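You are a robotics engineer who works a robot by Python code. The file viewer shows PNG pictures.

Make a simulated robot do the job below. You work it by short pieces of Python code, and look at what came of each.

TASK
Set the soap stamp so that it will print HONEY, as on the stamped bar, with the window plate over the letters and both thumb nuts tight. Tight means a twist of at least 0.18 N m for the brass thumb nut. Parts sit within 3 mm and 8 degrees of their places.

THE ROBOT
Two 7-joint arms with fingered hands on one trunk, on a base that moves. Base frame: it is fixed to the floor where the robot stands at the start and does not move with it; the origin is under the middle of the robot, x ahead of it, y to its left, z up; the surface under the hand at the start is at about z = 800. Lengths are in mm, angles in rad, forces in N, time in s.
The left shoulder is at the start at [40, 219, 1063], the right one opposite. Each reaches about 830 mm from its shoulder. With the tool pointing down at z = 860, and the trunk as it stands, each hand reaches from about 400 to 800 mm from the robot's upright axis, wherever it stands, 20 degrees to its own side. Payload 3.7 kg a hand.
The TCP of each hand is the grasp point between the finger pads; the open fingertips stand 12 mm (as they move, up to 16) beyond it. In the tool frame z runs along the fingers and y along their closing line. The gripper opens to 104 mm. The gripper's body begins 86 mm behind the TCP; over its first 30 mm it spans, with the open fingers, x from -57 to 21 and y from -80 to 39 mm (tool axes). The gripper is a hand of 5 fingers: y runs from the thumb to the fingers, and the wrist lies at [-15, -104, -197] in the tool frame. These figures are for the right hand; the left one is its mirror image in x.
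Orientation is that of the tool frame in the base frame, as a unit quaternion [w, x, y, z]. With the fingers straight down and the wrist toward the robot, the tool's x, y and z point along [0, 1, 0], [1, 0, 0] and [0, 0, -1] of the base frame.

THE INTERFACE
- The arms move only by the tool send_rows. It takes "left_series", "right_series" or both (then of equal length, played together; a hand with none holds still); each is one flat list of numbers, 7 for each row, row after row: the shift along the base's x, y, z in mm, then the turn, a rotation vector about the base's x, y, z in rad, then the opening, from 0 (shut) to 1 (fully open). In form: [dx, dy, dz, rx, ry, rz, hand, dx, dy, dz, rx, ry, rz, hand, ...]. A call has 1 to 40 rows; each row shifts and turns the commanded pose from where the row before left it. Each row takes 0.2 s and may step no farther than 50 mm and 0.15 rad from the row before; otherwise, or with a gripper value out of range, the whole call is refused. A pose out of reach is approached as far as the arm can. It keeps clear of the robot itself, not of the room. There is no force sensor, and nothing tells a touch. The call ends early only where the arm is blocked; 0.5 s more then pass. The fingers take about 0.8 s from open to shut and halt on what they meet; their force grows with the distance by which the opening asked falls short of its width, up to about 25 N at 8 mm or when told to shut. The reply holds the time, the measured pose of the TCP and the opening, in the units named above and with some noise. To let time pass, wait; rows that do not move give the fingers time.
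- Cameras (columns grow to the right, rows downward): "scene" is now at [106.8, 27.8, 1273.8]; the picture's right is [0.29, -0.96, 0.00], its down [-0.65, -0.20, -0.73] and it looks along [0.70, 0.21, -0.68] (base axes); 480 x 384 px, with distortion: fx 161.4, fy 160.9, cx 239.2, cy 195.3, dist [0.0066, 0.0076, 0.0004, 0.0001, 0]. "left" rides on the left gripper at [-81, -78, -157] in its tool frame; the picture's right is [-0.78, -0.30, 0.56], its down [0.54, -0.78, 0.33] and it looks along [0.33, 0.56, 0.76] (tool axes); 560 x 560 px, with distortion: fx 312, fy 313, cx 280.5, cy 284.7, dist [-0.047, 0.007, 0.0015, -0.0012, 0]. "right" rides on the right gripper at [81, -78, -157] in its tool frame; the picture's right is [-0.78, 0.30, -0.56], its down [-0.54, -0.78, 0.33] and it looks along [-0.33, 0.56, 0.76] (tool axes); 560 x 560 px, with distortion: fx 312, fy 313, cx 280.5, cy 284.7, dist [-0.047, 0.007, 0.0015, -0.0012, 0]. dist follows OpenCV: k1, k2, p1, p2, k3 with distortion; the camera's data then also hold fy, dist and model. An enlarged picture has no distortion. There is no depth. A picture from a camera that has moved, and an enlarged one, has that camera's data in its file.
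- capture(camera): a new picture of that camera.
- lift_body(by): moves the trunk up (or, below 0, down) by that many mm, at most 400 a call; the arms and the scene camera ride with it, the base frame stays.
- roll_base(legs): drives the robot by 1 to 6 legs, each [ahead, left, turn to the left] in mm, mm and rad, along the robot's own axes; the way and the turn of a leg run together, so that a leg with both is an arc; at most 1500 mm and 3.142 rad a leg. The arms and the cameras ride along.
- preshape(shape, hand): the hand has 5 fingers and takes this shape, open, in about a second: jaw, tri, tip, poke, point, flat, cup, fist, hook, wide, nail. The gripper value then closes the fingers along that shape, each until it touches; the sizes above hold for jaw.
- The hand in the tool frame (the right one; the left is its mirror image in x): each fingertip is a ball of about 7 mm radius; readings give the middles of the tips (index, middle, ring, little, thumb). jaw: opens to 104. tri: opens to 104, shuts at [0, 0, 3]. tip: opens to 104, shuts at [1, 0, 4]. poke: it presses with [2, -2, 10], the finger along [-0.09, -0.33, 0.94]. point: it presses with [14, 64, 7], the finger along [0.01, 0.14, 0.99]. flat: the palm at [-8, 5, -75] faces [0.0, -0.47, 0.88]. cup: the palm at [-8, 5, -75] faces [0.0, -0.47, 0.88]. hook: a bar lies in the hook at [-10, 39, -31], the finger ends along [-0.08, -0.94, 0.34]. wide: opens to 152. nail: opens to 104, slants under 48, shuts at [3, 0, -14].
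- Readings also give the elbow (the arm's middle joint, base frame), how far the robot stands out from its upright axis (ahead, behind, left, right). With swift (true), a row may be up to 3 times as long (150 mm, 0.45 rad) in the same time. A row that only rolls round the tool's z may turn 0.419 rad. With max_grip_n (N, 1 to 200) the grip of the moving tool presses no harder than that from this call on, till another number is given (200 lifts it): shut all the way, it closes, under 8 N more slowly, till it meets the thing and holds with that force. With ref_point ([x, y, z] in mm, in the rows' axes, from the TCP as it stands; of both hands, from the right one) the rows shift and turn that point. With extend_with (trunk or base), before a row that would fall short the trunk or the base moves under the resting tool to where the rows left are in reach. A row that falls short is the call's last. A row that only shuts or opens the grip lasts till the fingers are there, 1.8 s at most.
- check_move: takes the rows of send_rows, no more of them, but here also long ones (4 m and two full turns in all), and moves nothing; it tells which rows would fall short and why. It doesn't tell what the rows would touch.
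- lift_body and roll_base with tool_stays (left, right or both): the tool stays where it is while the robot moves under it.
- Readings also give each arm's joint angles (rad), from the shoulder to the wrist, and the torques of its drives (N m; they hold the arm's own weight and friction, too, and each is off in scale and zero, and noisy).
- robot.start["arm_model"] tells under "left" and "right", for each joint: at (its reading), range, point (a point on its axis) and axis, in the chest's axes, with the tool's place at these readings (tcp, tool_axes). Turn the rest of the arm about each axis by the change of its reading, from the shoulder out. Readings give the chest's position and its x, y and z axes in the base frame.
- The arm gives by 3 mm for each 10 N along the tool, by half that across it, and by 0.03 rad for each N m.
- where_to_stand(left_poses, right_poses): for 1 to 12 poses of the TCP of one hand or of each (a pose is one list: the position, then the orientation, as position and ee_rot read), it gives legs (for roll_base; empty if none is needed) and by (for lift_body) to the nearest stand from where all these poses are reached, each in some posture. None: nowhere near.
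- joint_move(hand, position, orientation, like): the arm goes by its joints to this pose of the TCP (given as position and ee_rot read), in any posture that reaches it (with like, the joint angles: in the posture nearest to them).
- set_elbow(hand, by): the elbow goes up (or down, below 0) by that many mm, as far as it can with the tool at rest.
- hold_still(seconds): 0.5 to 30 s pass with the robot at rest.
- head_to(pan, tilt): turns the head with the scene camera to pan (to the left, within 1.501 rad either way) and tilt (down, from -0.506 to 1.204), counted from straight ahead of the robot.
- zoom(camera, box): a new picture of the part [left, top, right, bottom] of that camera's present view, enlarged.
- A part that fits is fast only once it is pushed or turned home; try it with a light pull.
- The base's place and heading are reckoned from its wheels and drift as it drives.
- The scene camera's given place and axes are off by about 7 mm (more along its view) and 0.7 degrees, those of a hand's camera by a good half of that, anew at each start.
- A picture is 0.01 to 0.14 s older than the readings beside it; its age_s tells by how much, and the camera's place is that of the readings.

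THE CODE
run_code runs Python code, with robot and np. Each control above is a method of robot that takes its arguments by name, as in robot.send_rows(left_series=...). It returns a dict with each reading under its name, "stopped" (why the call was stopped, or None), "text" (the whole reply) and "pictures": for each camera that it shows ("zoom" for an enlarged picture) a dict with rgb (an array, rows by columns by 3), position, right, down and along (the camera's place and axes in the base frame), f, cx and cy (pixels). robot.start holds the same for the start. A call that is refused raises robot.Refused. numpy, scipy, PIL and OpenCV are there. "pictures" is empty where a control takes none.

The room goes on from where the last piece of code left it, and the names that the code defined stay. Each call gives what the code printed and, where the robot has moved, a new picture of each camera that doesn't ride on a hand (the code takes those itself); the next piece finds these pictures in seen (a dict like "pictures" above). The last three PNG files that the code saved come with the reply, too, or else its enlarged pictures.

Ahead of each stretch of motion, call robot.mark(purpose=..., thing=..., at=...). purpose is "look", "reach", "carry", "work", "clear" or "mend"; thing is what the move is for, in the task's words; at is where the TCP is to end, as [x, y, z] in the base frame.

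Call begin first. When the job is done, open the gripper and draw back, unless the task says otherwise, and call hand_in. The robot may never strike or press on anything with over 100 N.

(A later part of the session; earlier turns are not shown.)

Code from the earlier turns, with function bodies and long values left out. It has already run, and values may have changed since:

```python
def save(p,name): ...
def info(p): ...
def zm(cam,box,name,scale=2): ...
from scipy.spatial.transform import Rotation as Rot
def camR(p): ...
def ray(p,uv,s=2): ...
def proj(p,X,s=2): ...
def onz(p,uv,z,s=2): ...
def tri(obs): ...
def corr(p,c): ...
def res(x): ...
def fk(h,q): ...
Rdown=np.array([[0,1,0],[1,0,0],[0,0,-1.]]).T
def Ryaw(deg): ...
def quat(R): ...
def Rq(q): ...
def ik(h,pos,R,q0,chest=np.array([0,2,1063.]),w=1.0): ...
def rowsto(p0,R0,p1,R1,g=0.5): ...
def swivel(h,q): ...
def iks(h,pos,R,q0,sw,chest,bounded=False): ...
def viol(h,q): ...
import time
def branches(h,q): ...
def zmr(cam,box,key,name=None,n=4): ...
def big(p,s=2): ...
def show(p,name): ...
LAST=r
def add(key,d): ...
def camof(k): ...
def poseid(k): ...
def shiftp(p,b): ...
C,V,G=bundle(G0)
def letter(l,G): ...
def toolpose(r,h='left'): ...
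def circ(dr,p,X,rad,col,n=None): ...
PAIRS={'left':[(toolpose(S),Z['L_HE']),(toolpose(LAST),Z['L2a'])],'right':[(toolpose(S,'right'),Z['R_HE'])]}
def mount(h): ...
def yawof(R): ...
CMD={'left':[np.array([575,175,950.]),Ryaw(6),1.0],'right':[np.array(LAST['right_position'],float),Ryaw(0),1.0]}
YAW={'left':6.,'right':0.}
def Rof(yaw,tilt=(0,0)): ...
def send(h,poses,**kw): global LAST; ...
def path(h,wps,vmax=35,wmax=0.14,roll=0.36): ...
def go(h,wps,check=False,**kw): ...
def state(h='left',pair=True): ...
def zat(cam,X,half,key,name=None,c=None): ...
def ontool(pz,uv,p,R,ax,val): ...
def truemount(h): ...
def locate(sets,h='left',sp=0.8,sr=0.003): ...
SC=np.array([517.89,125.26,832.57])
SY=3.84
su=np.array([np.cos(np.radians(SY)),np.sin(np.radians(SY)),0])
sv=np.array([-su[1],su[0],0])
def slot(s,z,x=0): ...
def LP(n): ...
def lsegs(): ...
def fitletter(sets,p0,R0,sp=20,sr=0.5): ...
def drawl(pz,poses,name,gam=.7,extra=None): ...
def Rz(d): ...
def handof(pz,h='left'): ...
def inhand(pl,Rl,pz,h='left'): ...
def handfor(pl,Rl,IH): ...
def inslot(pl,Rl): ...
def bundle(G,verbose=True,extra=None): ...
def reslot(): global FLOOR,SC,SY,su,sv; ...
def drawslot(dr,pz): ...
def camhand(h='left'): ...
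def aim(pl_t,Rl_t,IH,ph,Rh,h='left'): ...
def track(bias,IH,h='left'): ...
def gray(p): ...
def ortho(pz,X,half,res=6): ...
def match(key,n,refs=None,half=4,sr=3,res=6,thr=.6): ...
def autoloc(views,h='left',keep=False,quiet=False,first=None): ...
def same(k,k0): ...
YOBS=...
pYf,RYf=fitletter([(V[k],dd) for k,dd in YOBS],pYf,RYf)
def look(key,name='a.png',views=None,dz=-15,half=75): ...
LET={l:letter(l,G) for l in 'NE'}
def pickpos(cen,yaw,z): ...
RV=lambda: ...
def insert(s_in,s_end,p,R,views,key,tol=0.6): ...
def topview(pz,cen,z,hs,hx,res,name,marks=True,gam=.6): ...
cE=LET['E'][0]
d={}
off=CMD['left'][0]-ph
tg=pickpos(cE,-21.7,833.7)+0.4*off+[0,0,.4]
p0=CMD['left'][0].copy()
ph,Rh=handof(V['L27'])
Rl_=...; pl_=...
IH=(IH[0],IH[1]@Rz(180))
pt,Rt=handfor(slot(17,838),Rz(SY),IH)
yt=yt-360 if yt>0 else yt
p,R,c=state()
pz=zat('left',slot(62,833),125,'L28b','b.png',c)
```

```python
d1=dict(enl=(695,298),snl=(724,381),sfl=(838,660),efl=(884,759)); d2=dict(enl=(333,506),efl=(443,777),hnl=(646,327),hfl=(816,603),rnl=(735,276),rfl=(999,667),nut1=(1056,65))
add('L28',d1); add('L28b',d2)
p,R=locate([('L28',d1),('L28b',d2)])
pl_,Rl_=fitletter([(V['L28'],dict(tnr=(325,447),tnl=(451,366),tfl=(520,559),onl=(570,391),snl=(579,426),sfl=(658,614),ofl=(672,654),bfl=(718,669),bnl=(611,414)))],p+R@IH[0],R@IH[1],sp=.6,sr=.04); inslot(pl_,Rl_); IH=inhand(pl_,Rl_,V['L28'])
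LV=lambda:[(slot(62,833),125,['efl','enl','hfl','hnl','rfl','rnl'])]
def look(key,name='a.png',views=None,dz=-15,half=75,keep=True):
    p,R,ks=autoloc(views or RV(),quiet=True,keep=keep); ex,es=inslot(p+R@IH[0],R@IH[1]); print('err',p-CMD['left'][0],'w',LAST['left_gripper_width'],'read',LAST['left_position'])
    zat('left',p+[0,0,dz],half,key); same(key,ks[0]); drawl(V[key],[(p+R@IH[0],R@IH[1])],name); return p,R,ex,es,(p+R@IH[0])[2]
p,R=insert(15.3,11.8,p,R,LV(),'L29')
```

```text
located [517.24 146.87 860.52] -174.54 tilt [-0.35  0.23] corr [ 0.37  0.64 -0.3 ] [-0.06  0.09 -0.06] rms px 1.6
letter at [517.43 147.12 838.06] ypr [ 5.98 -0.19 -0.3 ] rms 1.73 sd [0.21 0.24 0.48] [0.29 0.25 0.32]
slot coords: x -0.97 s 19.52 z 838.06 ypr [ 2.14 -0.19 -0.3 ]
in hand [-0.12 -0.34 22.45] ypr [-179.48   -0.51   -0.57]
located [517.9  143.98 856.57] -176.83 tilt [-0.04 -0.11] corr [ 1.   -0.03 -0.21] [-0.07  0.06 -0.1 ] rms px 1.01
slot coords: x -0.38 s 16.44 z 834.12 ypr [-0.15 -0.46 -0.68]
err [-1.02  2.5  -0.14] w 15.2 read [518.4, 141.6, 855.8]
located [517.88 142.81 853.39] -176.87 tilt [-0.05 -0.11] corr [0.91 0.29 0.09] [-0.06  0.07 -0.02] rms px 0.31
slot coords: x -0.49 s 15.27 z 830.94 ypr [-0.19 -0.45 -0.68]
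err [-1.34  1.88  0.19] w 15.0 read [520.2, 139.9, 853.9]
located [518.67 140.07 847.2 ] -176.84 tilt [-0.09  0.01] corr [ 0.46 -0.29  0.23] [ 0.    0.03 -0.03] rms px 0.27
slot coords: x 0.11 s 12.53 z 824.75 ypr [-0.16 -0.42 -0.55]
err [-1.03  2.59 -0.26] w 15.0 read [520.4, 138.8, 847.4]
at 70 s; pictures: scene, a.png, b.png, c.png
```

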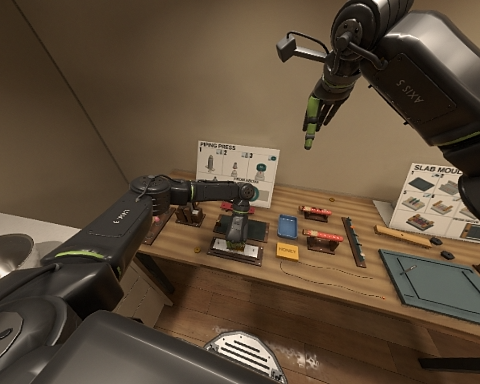

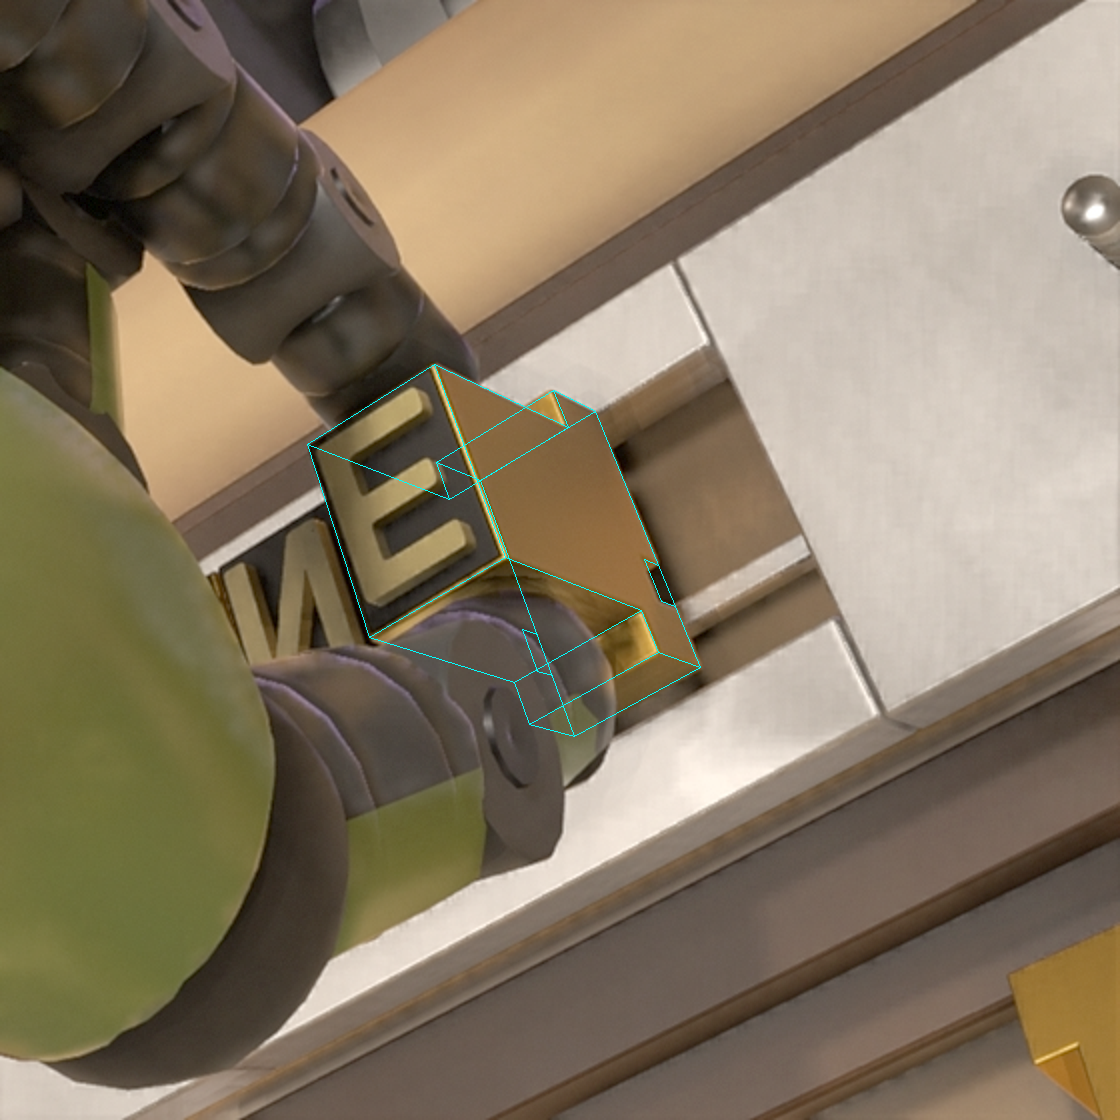

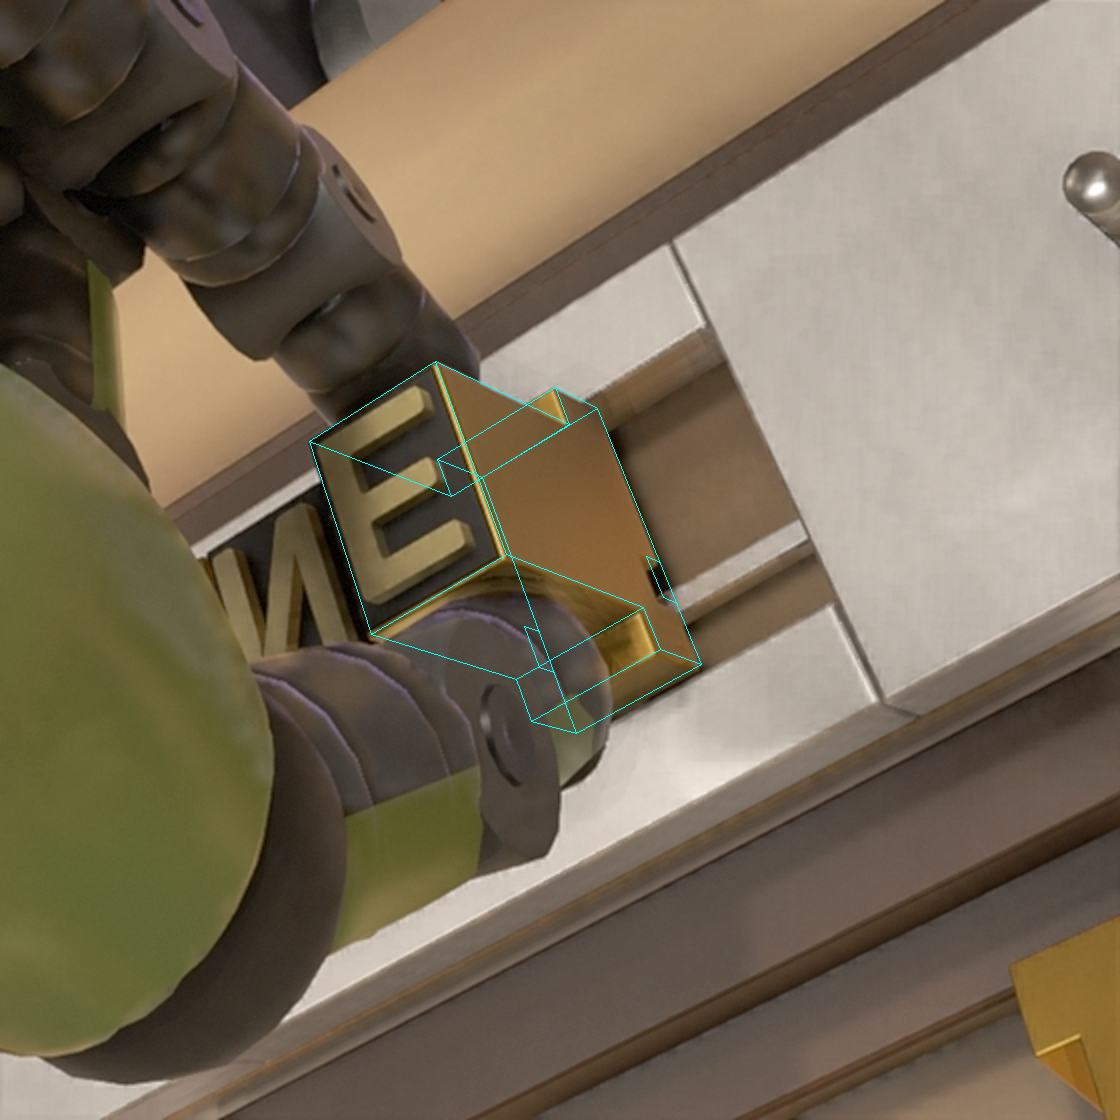

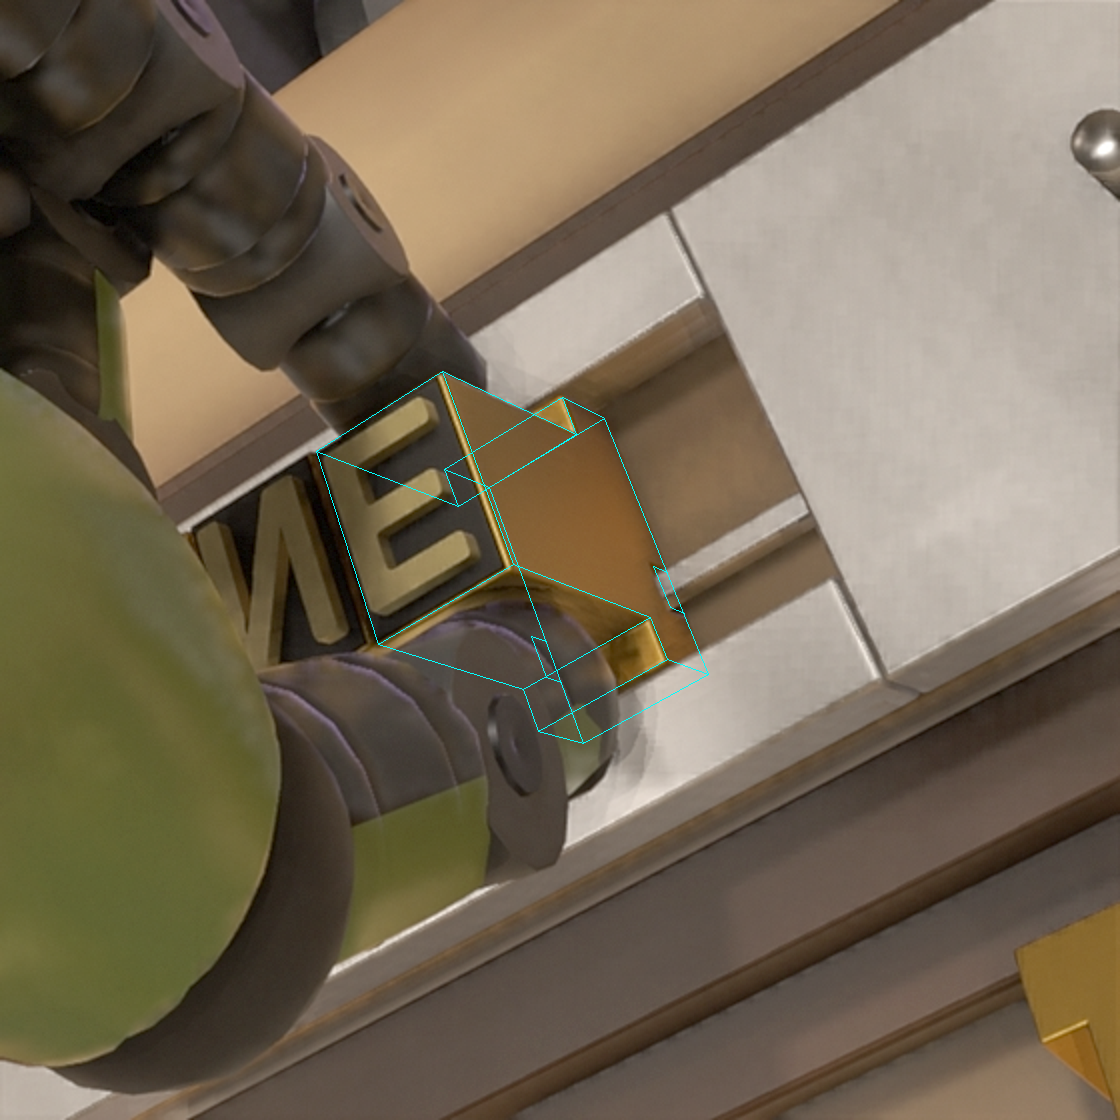

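```python
print(mount('left')[0],len(PAIRS['left']))
A=[];b=[]
for (p_,R_),c_ in PAIRS['left']:
    A.append(np.hstack([R_,np.eye(3)[:,:2]])); b.append(np.array(c_['position'])-p_)
x,*_=np.linalg.lstsq(np.vstack(A),np.concatenate(b),rcond=None); print('mount,b',x,'res sd',(np.vstack(A)@x-np.concatenate(b)).reshape(-1,3).std(0))
t0=time.time(); bundle(G); reslot(); print(time.time()-t0)
for k0,k in [('L6b','L6c'),('L28b','L28')]: same(k,k0)
YOBS.append(('L28b',dict(bnl=(510,927),onl=(524,978),snl=(548,969),bfl=(673,863),ofl=(688,912),sfl=(665,922),ofr=(733,957))))
pYf,RYf=fitletter([(V[k],dd) for k,dd in YOBS],pYf,RYf); print(RYf)
print('nut1',G['nut1'],'mat z',G['mfr'][2],'rivet z',G['rnl'][2])
print('lowest edge z',(pYf+RYf@[0,-6.75,0])[2])
```

```text
[ -80.65  -78.9  -157.27] 23
mount,b [ -81.66  -78.45 -157.27   -0.75    1.14] res sd [0.86 0.96 0.91]
left [-3.37 -1.05  2.31] [-0.01 -0.39 -0.16] sd [1.2  0.77 1.63] [0.09 0.07 0.09]
right [-1.9  -0.03 -0.29] [-0.03 -0.22 -0.12] sd [1.62 1.27 1.71] [0.13 0.14 0.14]
scene [ -1.94  -1.05 -17.65] [ 0.01  0.66 -0.3 ] sd [1.49 1.89 1.82] [0.13 0.16 0.13]
rms 0.7141715393495689 pose noise rms [0.33 0.32 0.27 0.04 0.04 0.03]
slot [519.38 127.44 832.81] 3.817715943685124 [array([27.58, 69.96]), array([ 45.21, 179.58]), array([45.53, 70.85])]
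8.246886968612671
letter at [560.1  173.51 808.51] ypr [92.8  -0.36 67.85] rms 2.23 sd [0.07 0.07 0.16] [0.48 0.37 0.21]
[[-0.05 -0.38  0.93]
 [ 1.   -0.02  0.04]
 [ 0.01  0.93  0.38]]
nut1 [473.63 279.84 814.99] mat z 811.512851278515 rivet z 811.1415512225071
lowest edge z 802.2543347852769
at 70 s; pictures: none, as the robot has not moved
```

```python
_mount=mount
def mount(h):
    t,Rm=_mount(h); return (np.array([-81.4,-78.4,-157.2]) if h=='left' else np.array([81.4,-78.4,-157.2])),Rm
LEAN={'left':0.,'right':0.}
def Ryl(y,l): return Rz(y)@Rot.from_euler('x',l,degrees=True).as_matrix()@Rdown
def path(h,wps,vmax=35,wmax=0.145,roll=0.39):
    p0=CMD[h][0].copy(); y0=YAW[h]; l0=LEAN[h]; g0=CMD[h][2]; out=[]
    for w in wps:
        p1=np.array(w.get('p',p0),float); y1=w.get('yaw',y0); l1=w.get('lean',l0); g1=w.get('g',g0); v=w.get('v',vmax)
        d=np.linalg.norm(p1-p0); wm=roll if (d<1e-6 and l1==l0==0) else wmax
        n=w.get('n') or max(1,int(np.ceil(max(d/v,np.radians(np.hypot(y1-y0,l1-l0))/wm)-1e-9)))
        for i in range(1,n+1):
            s=i/n; out.append((p0+s*(p1-p0),y0+s*(y1-y0),l0+s*(l1-l0),g0+s*(g1-g0)))
        p0,y0,l0,g0=p1,y1,l1,g1
    return out
def go(h,wps,check=False,**kw):
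    pts=path(h,wps); r=None
    for i in range(0,len(pts),40):
        r=send(h,[(p,Ryl(y,l),g) for p,y,l,g in pts[i:i+40]],check=check,**kw)
        if check: return
        YAW[h],LEAN[h]=pts[i:i+40][-1][1:3]
        if r['stopped']: break
    return r
gp=pYf+RYf@[0,1.2,18.5]; Rp=Ryl(92.8,30); tY=gp-3.5*Rp[:,2]+Rp[:,1]*0.5; print(gp,tY,Rp[:,2])
p0=CMD['left'][0].copy()
go('left',[dict(p=p0+[0,0,32],n=1),dict(yaw=30,n=8),dict(p=tY+[10,0,35],yaw=92.8,lean=30,n=6),dict(p=tY,n=2),dict(p=tY+[0,0,40],n=1),dict(p=slot(28,890),yaw=3.8,lean=-37.9,n=10),dict(p=slot(30,846),n=2)],check=True)
ch=np.array(LAST['chest position']); q=np.array([1.13,0.26,-1.4,1.08,0.77,-1.93,2.45])
for sw in [60,80,100]:
    q,e=iks('left',tY,Rp,q,sw,ch); print(sw,q,viol('left',q),round(e,1))
q=np.array([1.0,.8,-1.5,2.2,.4,-1.5,1.6])
for sw in [60,80,100]:
    q,e=iks('left',slot(30,846),Ryl(3.8,-37.9),q,sw,ch); print(sw,q,viol('left',q),round(e,1))
```

```text
[576.77 174.28 816.59] [578.49 174.86 819.62] [-0.5  -0.02 -0.87]
every row is in reach
left fingertips at the last pose, as now bent (base frame): [[531.0, 157.0, 843.0], [512.0, 201.0, 888.0], [509.0, 217.0, 883.0], [507.0, 231.0, 880.0], [503.0, 155.0, 844.0]]
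60 [ 1.04  0.07 -1.16  0.72  0.66 -2.16  1.97] [6] 0.0
80 [ 1.16  0.1  -1.49  0.72  1.04 -2.06  2.06] [6] 0.0
100 [ 1.28  0.09 -1.83  0.72  1.38 -1.94  2.11] [] 0.0
60 [-0.01  0.83 -0.41  2.07  0.72 -0.74  0.93] [] 0.0
80 [ 0.28  1.06 -0.85  2.07  0.55 -0.55  1.35] [] 0.0
100 [ 0.9   1.16 -1.61  2.07  0.16 -0.44  1.97] [] 0.0
at 70 s; pictures: scene
```

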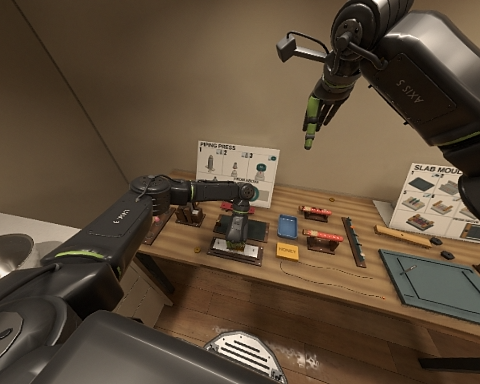

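```python
robot.mark(purpose='clear',thing='letter E',at=[float(x) for x in p0+[0,0,32]])
go('left',[dict(g=.27,n=1),dict(p=p0+[0,0,10],g=.29,n=1),dict(p=p0+[0,0,26],n=1),dict(p=p0+[0,0,34],n=1)])
LP_=27
Rp=Ryl(92.8,LP_); tY=gp-3.5*Rp[:,2]+Rp[:,1]*0.5+[.7,-1.1,0]
robot.mark(purpose='mend',thing='fallen letter Y',at=[float(x) for x in tY])
go('left',[dict(yaw=-165,n=1),dict(yaw=10,n=8),dict(yaw=24,n=1),dict(p=tY+[-6,-4,52],yaw=80,lean=20,n=8),dict(p=tY+[2,0,32],yaw=92.8,lean=LP_,n=2),dict(p=tY+[2,0,24],n=1),dict(n=1)])
p,R,c=state(); save(c,'b.png'); pz=zat('left',gp+[0,0,8],75,'L30',None,c); big(pz).point(lambda v:int(255*(v/255)**.7)).save('a.png'); print(LAST['left_joint angles'],LAST['chest position'])
```

```text
left t 77.2 cmd [581.03 173.76 843.71] 92.8 | cam-derived [580.52 173.41 845.9 ] 92.84 tilt [-26.12  -1.42] | read [582.2, 172.1, 844.4] w 30.0 tips [-0.9, 21.7, 3.7] [-0.8, -23.1, 3.0]
[1.335, 0.141, -1.829, 0.869, 1.408, -1.958, 2.215] [104.4, -1.0, 1213.7]
at 77 s; pictures: scene, b.png, a.png
```

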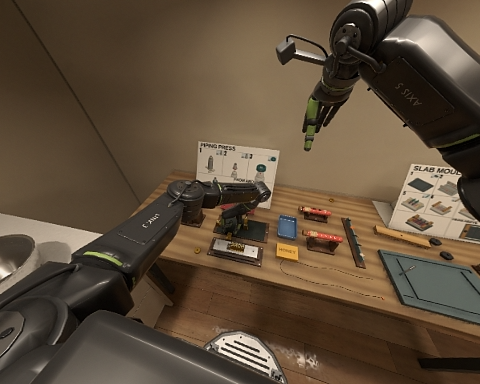

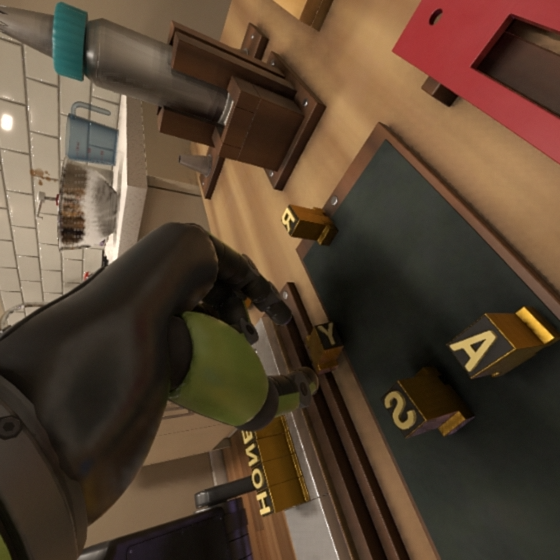

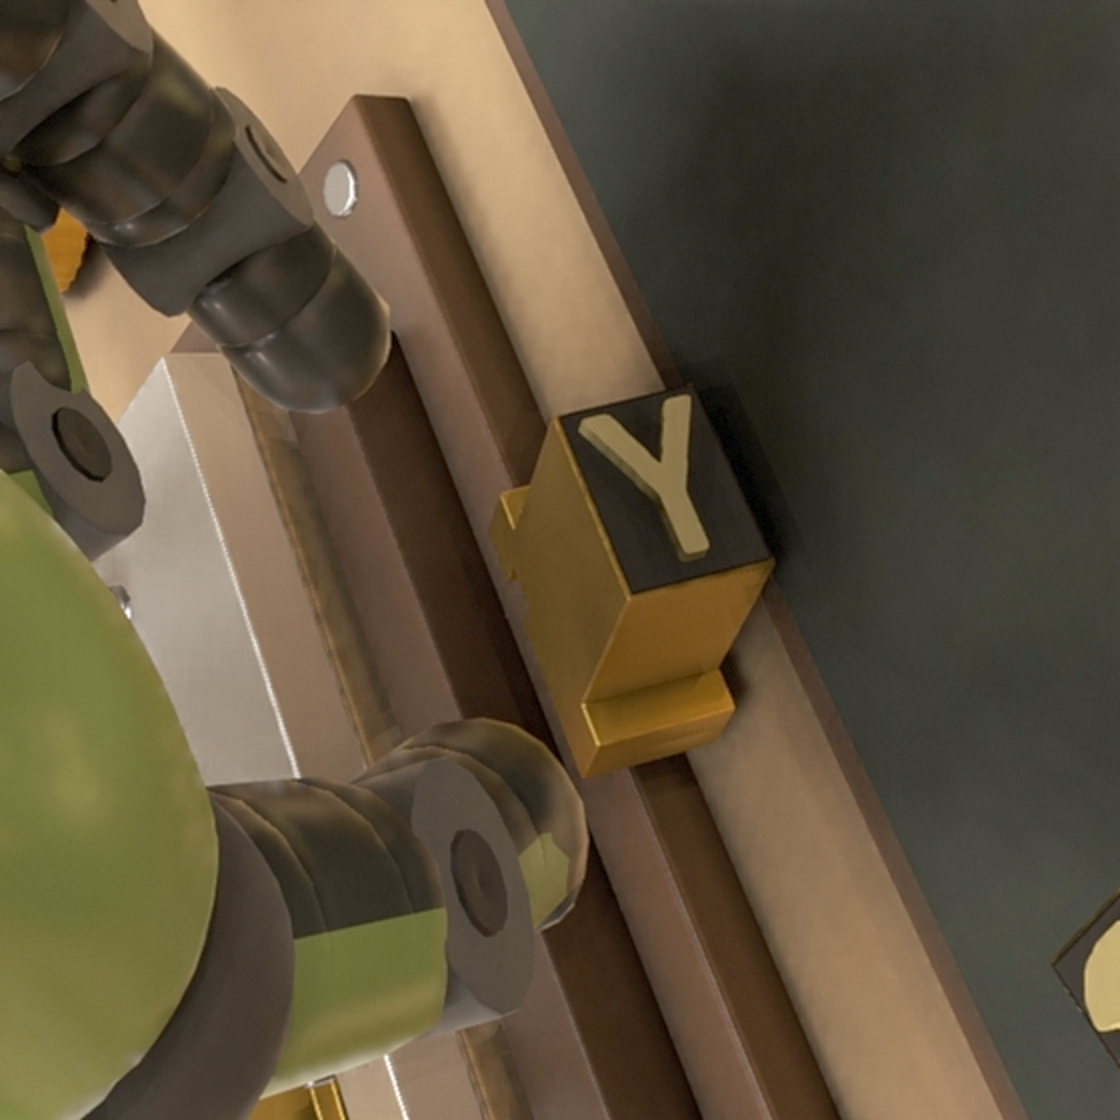

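```python
dY=dict(tfl=(557,417),tfr=(691,384),tnr=(774,562),tnl=(630,596),snl=(583,705),onl=(597,744),bnl=(584,779),onr=(734,707),snr=(720,670),ofl=(502,494))
YOBS.append(('L30',dY))
for k,dd in YOBS:
    add(k,{'y'+n:uv for n,uv in dd.items()})
    for n in dd: G['y'+n]=pYf+RYf@LP(n)
add('L30',dict(rfl=(340,188),hfl=(165,358)))
zat('left',G['phl']+[0,-15,0],90,'L30b',None,c); d={}
for n in ['pnl','phl','wnl','wfl']:
    m=match('L30b',n,sr=5); print(n,m,proj(V['L30b'],G[n]))
    if m: d[n]=m[0]
add('L30b',d)
bundle(G); reslot()
pYf,RYf=fitletter([(V[k],dd) for k,dd in YOBS],pYf,RYf); print(RYf,'lowest',(pYf+RYf@[0,-6.75,0])[2])
ph,Rh=handof(V['L30']); print(ph,CMD['left'][0],np.degrees(Rot.from_matrix(Rh@Rp.T).as_rotvec()))
def tips(dr):
    for i in [0,4]: circ(dr,V['L30'],ph+Rh@np.array(LAST['left_fingertips'][i]),7,(255,0,0))
drawl(V['L30'],[(pYf,RYf)],'a.png',extra=tips)
```

```text
pnl None [[178.56 377.6 ]]
phl None [[444.14 158.13]]
wnl ((np.float64(655.1549293114351), np.float64(436.7836829892483)), 0.89872145652771) [[640.28 461.2 ]]
wfl None [[891.76 125.64]]
left [-2.73 -0.67  3.11] [-0.   -0.4  -0.18] sd [0.85 0.56 1.12] [0.09 0.06 0.09]
right [-2.61  0.35  0.41] [-0.01 -0.2  -0.11] sd [1.41 1.21 1.31] [0.13 0.14 0.13]
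scene [ -1.94  -0.35 -16.92] [ 0.01  0.66 -0.31] sd [1.49 1.55 1.54] [0.12 0.16 0.13]
rms 0.7320123729780695 pose noise rms [0.34 0.31 0.47 0.04 0.04 0.03]
slot [519.42 127.44 831.75] 3.825841557773457 [array([27.58, 69.96]), array([ 45.21, 179.57]), array([45.53, 70.86])]
letter at [560.   173.35 807.68] ypr [92.74  0.06 67.73] rms 1.75 sd [0.05 0.05 0.08] [0.27 0.22 0.16]
[[-0.05 -0.38  0.92]
 [ 1.   -0.02  0.04]
 [-0.    0.93  0.38]] lowest 801.4331444221373
[579.75 173.76 844.88] [581.03 173.76 843.71] [-0.14  0.15  0.07]
at 77 s; pictures: a.png
```

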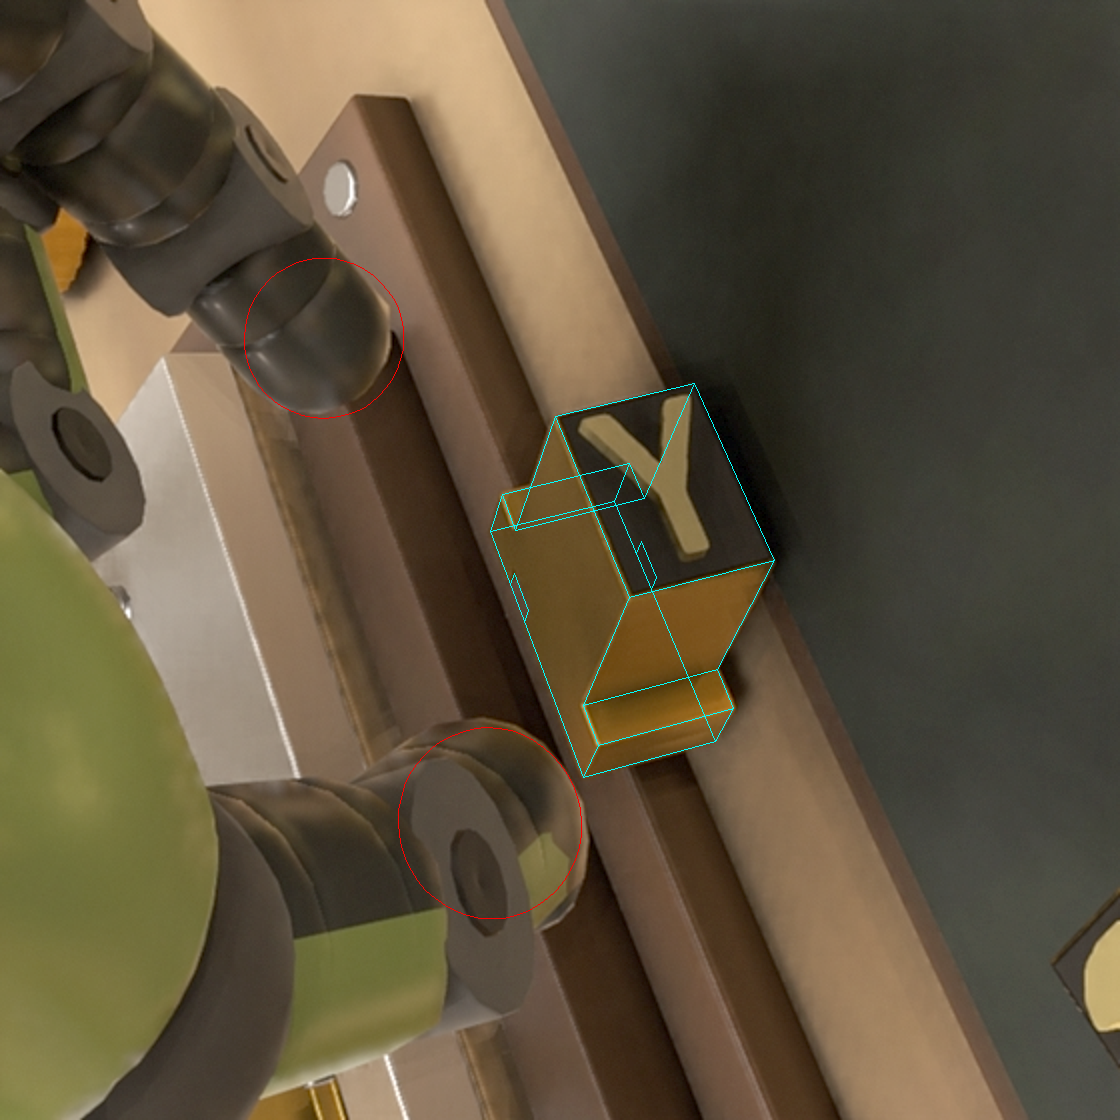

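```python
gp=pYf+RYf@[0,0.8,18.3]; tY=gp-3.5*Rp[:,2]+Rp[:,1]*0.3
cmdY=tY+[1.0,-.5,-.5]; print(tY)
go('left',[dict(p=cmdY+[1,0,9],g=.27,n=2),dict(p=cmdY,n=2),dict(n=1)])
p,R,c=state(); pz=zat('left',gp+[0,0,8],75,'L31',None,c); d={}
m=match('L31','rfl',sr=4); print(m)
drawl(V['L31'],[(pYf,RYf)],'a.png')
```

```text
[578.18 174.53 818.47]
left t 79.1 cmd [579.18 174.03 817.97] 92.8 | cam-derived [578.64 174.42 820.55] 92.86 tilt [-25.99  -1.35] | read [579.7, 173.5, 820.5] w 28.9 tips [-0.9, 21.7, 3.7] [-0.8, -21.9, 2.4]
None
at 79 s; pictures: scene, a.png
```

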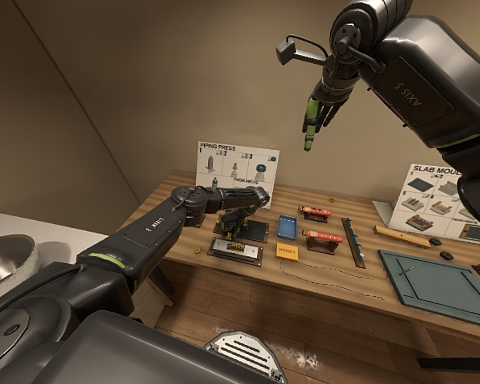

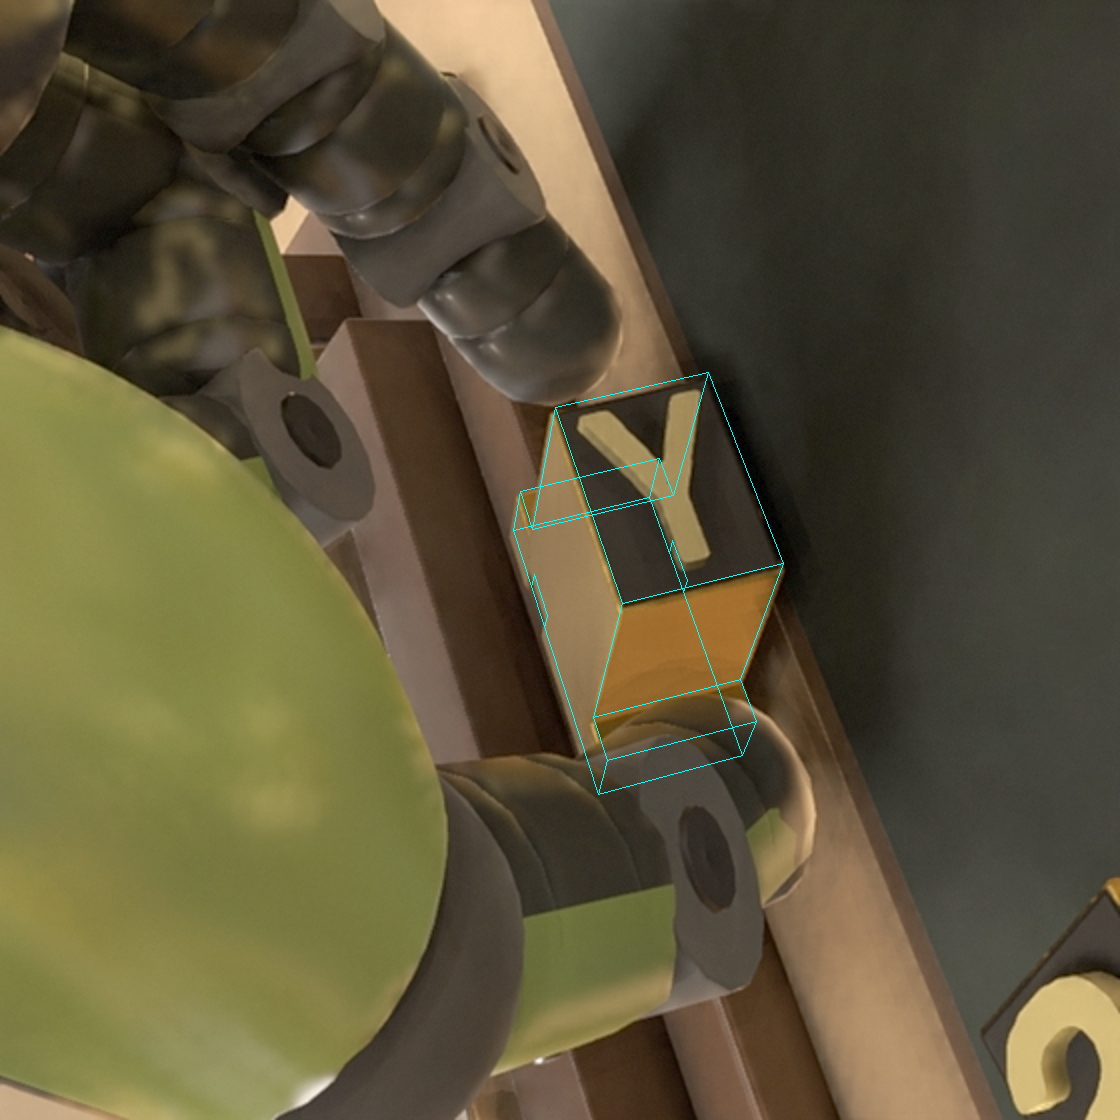

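```python
ph,Rh=locate([('L31',dict(ytfl=(553,411),ytfr=(707,377),ytnr=(781,568),ytnl=(620,607),ysnl=(590,720),yofl=(518,495)))])
for t in [[-.2,14,3.9],[-.2,-14,3.2]]: print(RYf.T@(ph+Rh@t-pYf), ph+Rh@t)
print(LAST['left_joint angles'],LAST['left_joint torques'])
e=onz(V['L31'],(790,600),809.6); print('board edge',e, onz(V['L31'],(806,590),810.4))
```

```text
located [578.86 174.58 820.38] 92.89 tilt [-25.96  -1.3 ] corr [ 0.19 -0.18  0.02] [ 0.02 -0.02 -0.09] rms px 2.78
[14.32  1.93 19.45] [576.56 188.49 816.82]
[-13.68   2.33  20.03] [578.29 160.54 817.44]
[1.288, 0.119, -1.836, 0.808, 1.379, -1.916, 2.194] [17.27, -0.27, 3.72, -0.48, -0.15, -0.76, 0.11]
board edge [586.3 165.1 809.6] [589.49 164.46 810.4 ]
at 79 s; pictures: none, as the robot has not moved
```

```python
tg=CMD['left'][0]+[-.7,0,-1.9]
go('left',[dict(p=tg,g=.24,n=1),dict(g=0,n=1)],max_grip_n=6)
p,R,c=state(); pz=zat('left',p,60,'L32',None,c); big(pz).point(lambda v:int(255*(v/255)**.7)).save('a.png')
go('left',[dict(p=tg+[1,0,7],n=1),dict(p=tg+[3,0,20],n=2)])
p,R,c=state(); pz=zat('left',p,60,'L33',None,c); big(pz).point(lambda v:int(255*(v/255)**.7)).save('b.png')
```

```text
left t 80.7 cmd [578.48 174.03 816.07] 92.8 | cam-derived [578.88 176.26 817.12] 92.8 tilt [-26.12  -1.38] | read [579.8, 174.7, 817.6] w 14.6 tips [0.2, 14.8, 4.5] [0.7, -13.0, 3.1]
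left t 81.8 cmd [581.48 174.03 836.07] 92.8 | cam-derived [579.62 175.7  838.08] 92.83 tilt [-26.03  -1.39] | read [580.5, 175.1, 835.9] w 14.2 tips [0.2, 14.8, 4.5] [0.7, -13.0, 3.1]
at 82 s; pictures: scene, a.png, b.png
```

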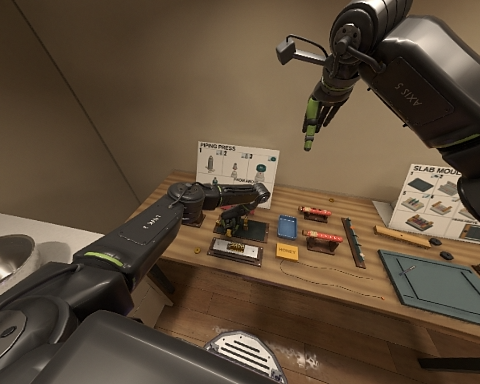

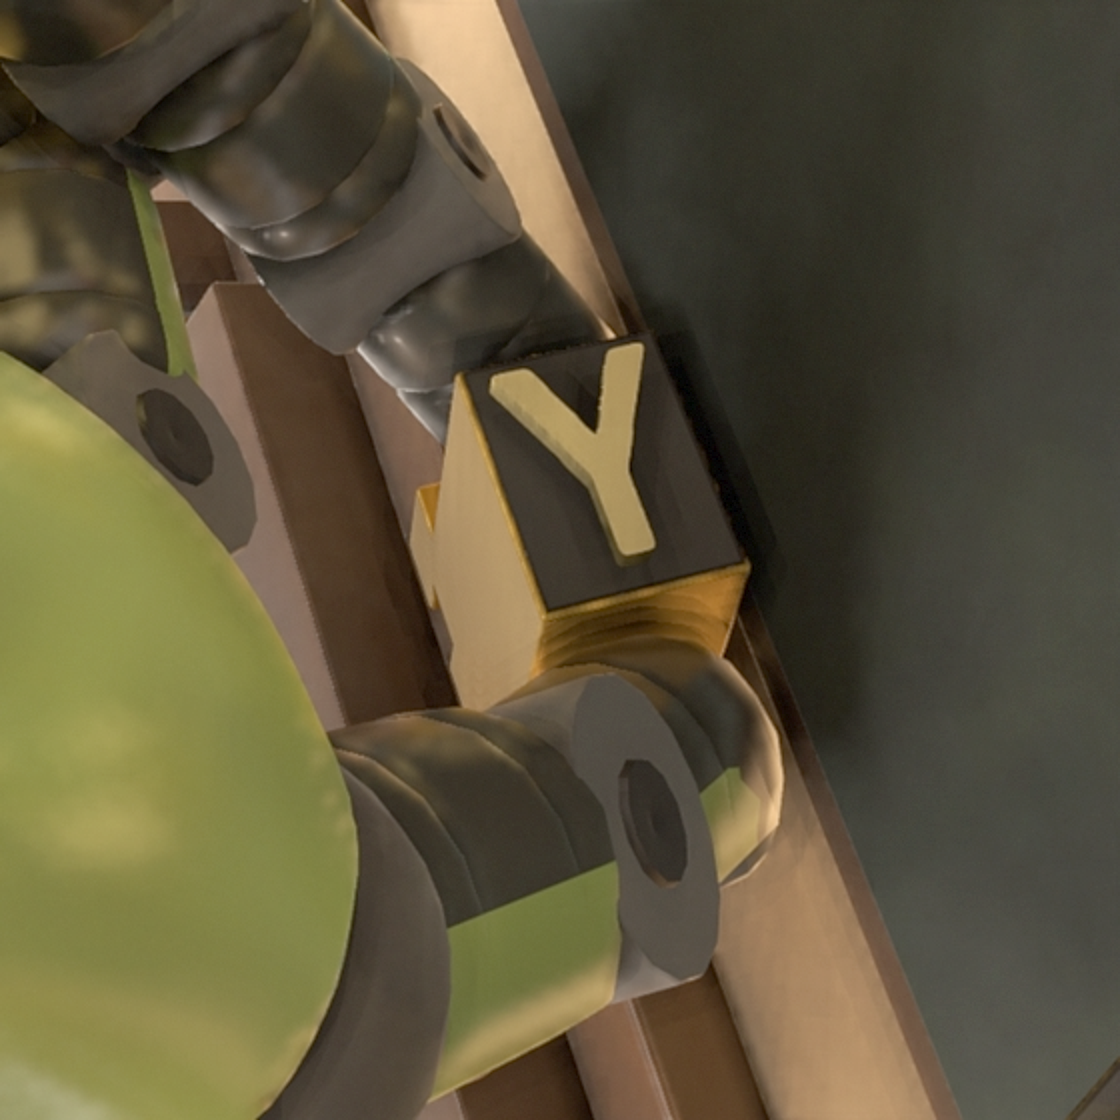

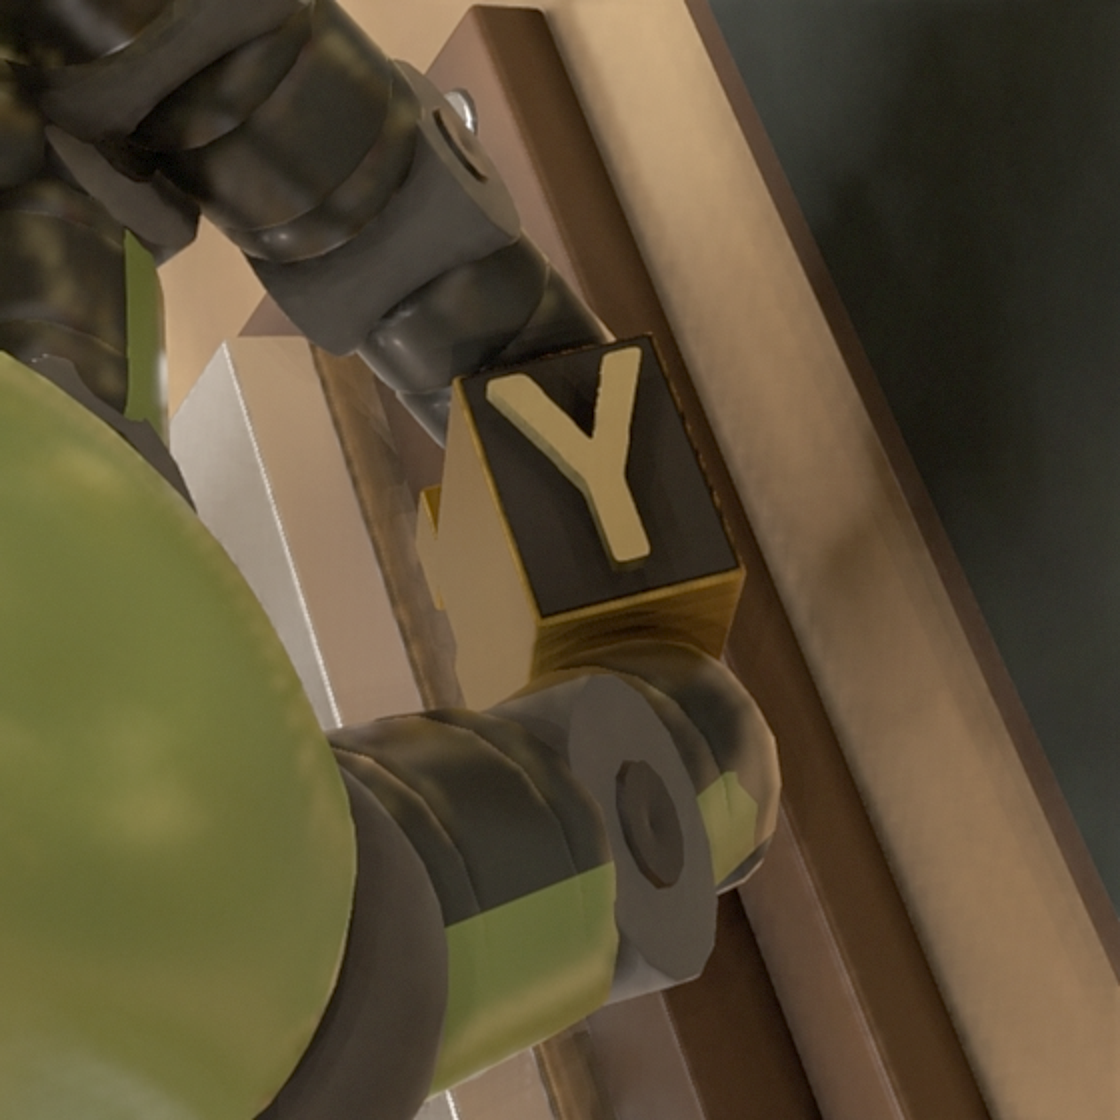

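```python
ph,Rh=handof(V['L32'])
pl_,Rl_=fitletter([(V['L32'],dict(tfl=(458,374),tfr=(652,330),tnr=(749,566),tnl=(546,616),ofl=(417,488),sfl=(433,527)))],pYf+[0,1,0],RYf,sp=.8,sr=.03); IH=inhand(pl_,Rl_,V['L32'])
ph,Rh=handof(V['L33'])
pl_,Rl_=fitletter([(V['L33'],dict(tfl=(456,378),tfr=(650,333),tnr=(744,571),tnl=(539,621),ofl=(421,491),sfl=(436,530)))],ph+Rh@IH[0],Rh@IH[1],sp=.8,sr=.03); IH=inhand(pl_,Rl_,V['L33'])
print('tips in letter',[IH[1].T@(np.array(t)-IH[0]) for t in [[.2,14.8,4.5],[.7,-13,3.1]]])
def yl(R):
    e=Rot.from_matrix(R@Rdown.T).as_euler('ZYX',degrees=True); return e[0],e[2],e[1]
pt,Rt=handfor(slot(30,SC[2]+6),Rz(SY),IH); yt,lt,pit=yl(Rt); print(pt,yt,lt,pit)
pt=slot(30,SC[2]+6)-Ryl(yt,lt)@IH[0]+[.3,-.5,0]
p0=CMD['left'][0].copy()
robot.mark(purpose='carry',thing='letter Y',at=[float(x) for x in pt-[0,2,14]])
W=[dict(p=p0+[0,0,18],yaw=88,lean=23,n=1),dict(p=p0+[-6,0,42],yaw=76,lean=14,n=2),dict(p=pt+[3,3,25],yaw=yt+3,lean=lt+2,n=11),dict(p=pt+[0,2,17],yaw=yt,lean=lt,n=1),dict(p=pt+[0,1,7],n=1),dict(p=pt,n=2),dict(n=1)]
go('left',W,check=True)
go('left',W)
p,R,c=state(); pz=zat('left',p+[0,-5,-10],75,'L34','a.png',c); save(c,'b.png')
```

```text
letter at [560.37 175.99 807.57] ypr [93.81 -0.24 68.46] rms 2.22 sd [0.55 0.35 0.37] [0.33 0.29 0.31]
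in hand [12.11  0.65 16.94] ypr [ 1.06  0.15 41.31]
letter at [561.12 175.24 828.22] ypr [93.6   0.4  67.27] rms 1.99 sd [0.48 0.36 0.35] [0.33 0.27 0.39]
in hand [11.98  0.47 17.2 ] ypr [ 0.56  0.61 40.2 ]
tips in letter [array([14.08, -0.81, 17.51]), array([-13.73,   0.5 ,  17.85])]
[516.52 159.27 858.61] 3.7890800994682032 -40.2011057493722 -0.8258010998532969
every row is in reach
left fingertips at the last pose, as now bent (base frame): [[533.0, 158.0, 856.0], [512.0, 204.0, 899.0], [507.0, 220.0, 893.0], [506.0, 231.0, 890.0], [504.0, 156.0, 857.0]]
left t 86.3 cmd [517.12 158.79 858.62] 3.79 | cam-derived [517.62 158.36 859.26] 3.84 tilt [  2.27 -37.1 ] | read [516.6, 159.0, 858.4] w 14.2 tips [0.2, 14.8, 4.5] [0.7, -13.0, 3.1]
at 86 s; pictures: scene, a.png, b.png
```

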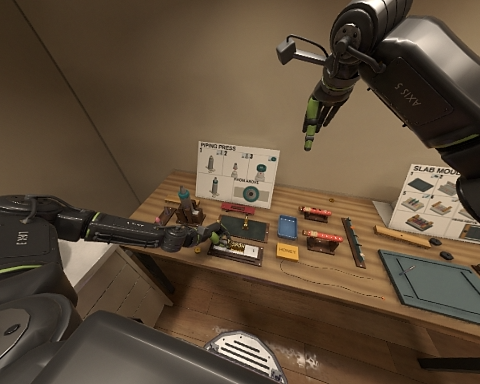

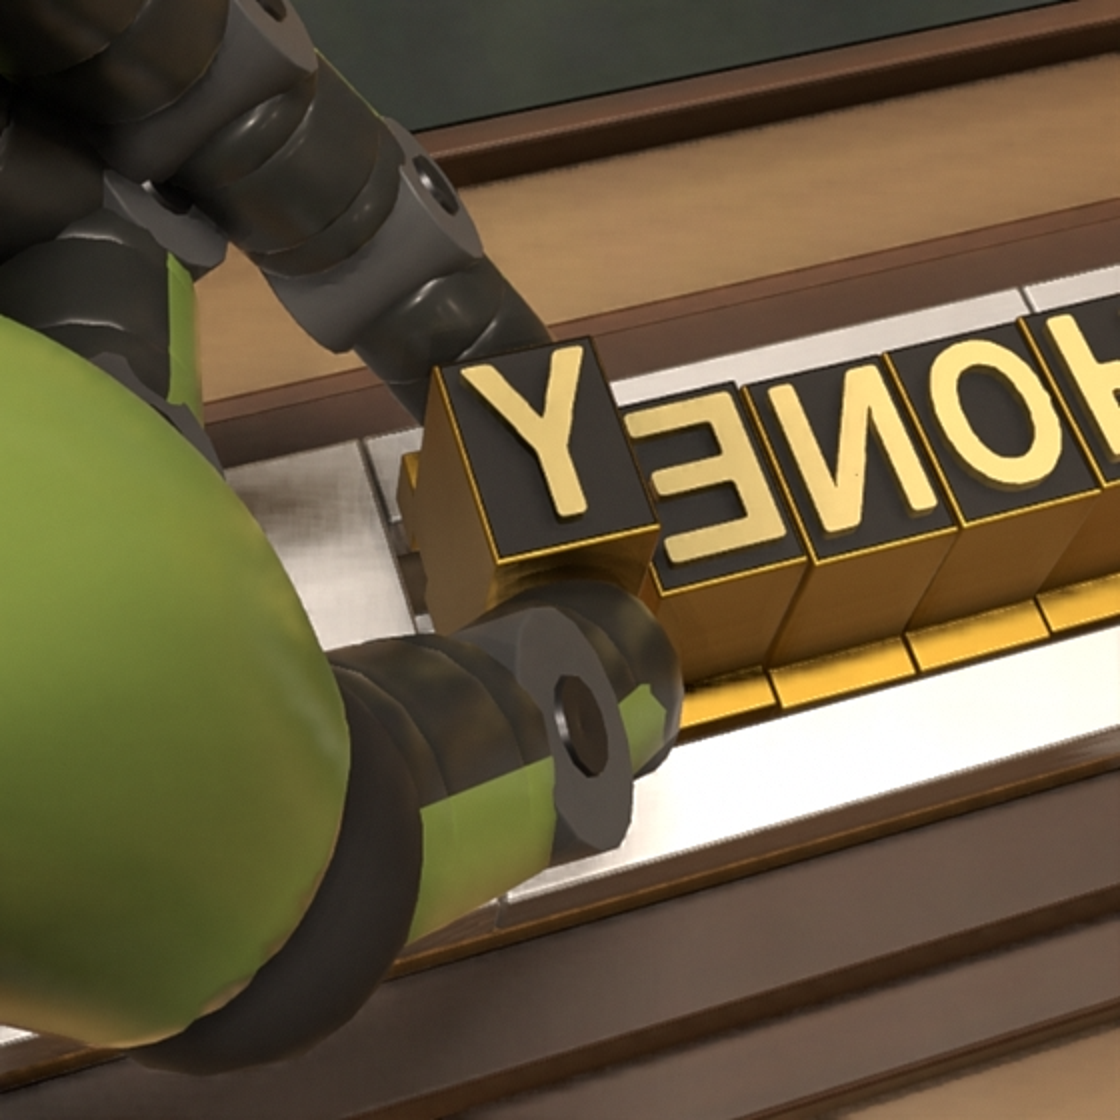

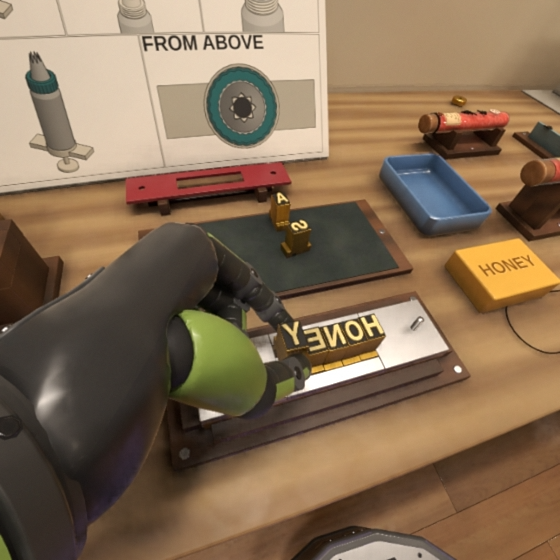

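```python
zat('left',slot(-10,830),160,'L34b','b.png',c)
d1=dict(efl=(361,438),efr=(1022,287),enl=(504,898)); d2={}
for n in ['hfr','hnr','rnr','rnl','enr','efr','hnl']:
    m=match('L34b',n,sr=4); print(n,m)
    if m: d2[n]=m[0]
p,R=locate([('L34',d1),('L34b',d2)]); add('L34',d1); add('L34b',d2)
pl_,Rl_=fitletter([(V['L34'],dict(tfl=(436,367),tfr=(594,337),tnr=(659,526),tnl=(498,563),ofl=(404,455),sfl=(416,486)))],p+R@IH[0],R@IH[1],sp=.6,sr=.02); inslot(pl_,Rl_); inhand(pl_,Rl_,V['L34'])
print('E'); inslot(*fitletter([(V['L34'],dict(tfr=(736,383),tnr=(806,559),tnl=(662,594),onr=(775,704),snr=(764,671)))],slot(12.6,823.8),Rz(SY),sp=.4,sr=.02))
ps_=zat('scene',slot(15,845),13,'S34'); drawl(ps_,[(pl_,Rl_),(slot(-28.3,823.8),Rz(SY))],'a.png')
zat('left',[957,-293,815],47,'L34n','c.png',c); same('L34n','L34')
```

```text
hfr ((np.float64(812.3582528696422), np.float64(383.13456467051265)), 0.7089686989784241)
hnr ((np.float64(925.2639020458781), np.float64(550.52574168976)), 0.7067513465881348)
rnr ((np.float64(955.9395683514606), np.float64(620.5044389940172)), 0.9395265579223633)
rnl None
enr ((np.float64(703.1059099537606), np.float64(615.8362882241344)), 0.7887715101242065)
efr ((np.float64(606.8848158942972), np.float64(428.9648336993771)), 0.6216095089912415)
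hnl ((np.float64(73.99114297076), np.float64(796.1238412143015)), 0.7386816740036011)
located [516.82 157.87 859.8 ] 3.81 tilt [  2.22 -37.18] corr [ 0.32  0.21 -0.77] [-0.01  0.11 -0.05] rms px 1.43
letter at [517.61 156.03 838.78] ypr [2.48 0.66 0.46] rms 2.02 sd [0.32 0.17 0.52] [0.34 0.37 0.38]
slot coords: x 0.10 s 28.64 z 838.78 ypr [-1.34  0.66  0.46]
in hand [12.23  0.79 17.2 ] ypr [-0.8   1.11 41.02]
E
letter at [518.61 140.07 823.64] ypr [2.99 1.07 0.  ] rms 1.84 sd [0.28 0.23 0.39] [0.46 0.52 0.45]
slot coords: x 0.04 s 12.66 z 823.64 ypr [-0.83  1.07  0.  ]
at 86 s; pictures: b.png, a.png, c.png
```

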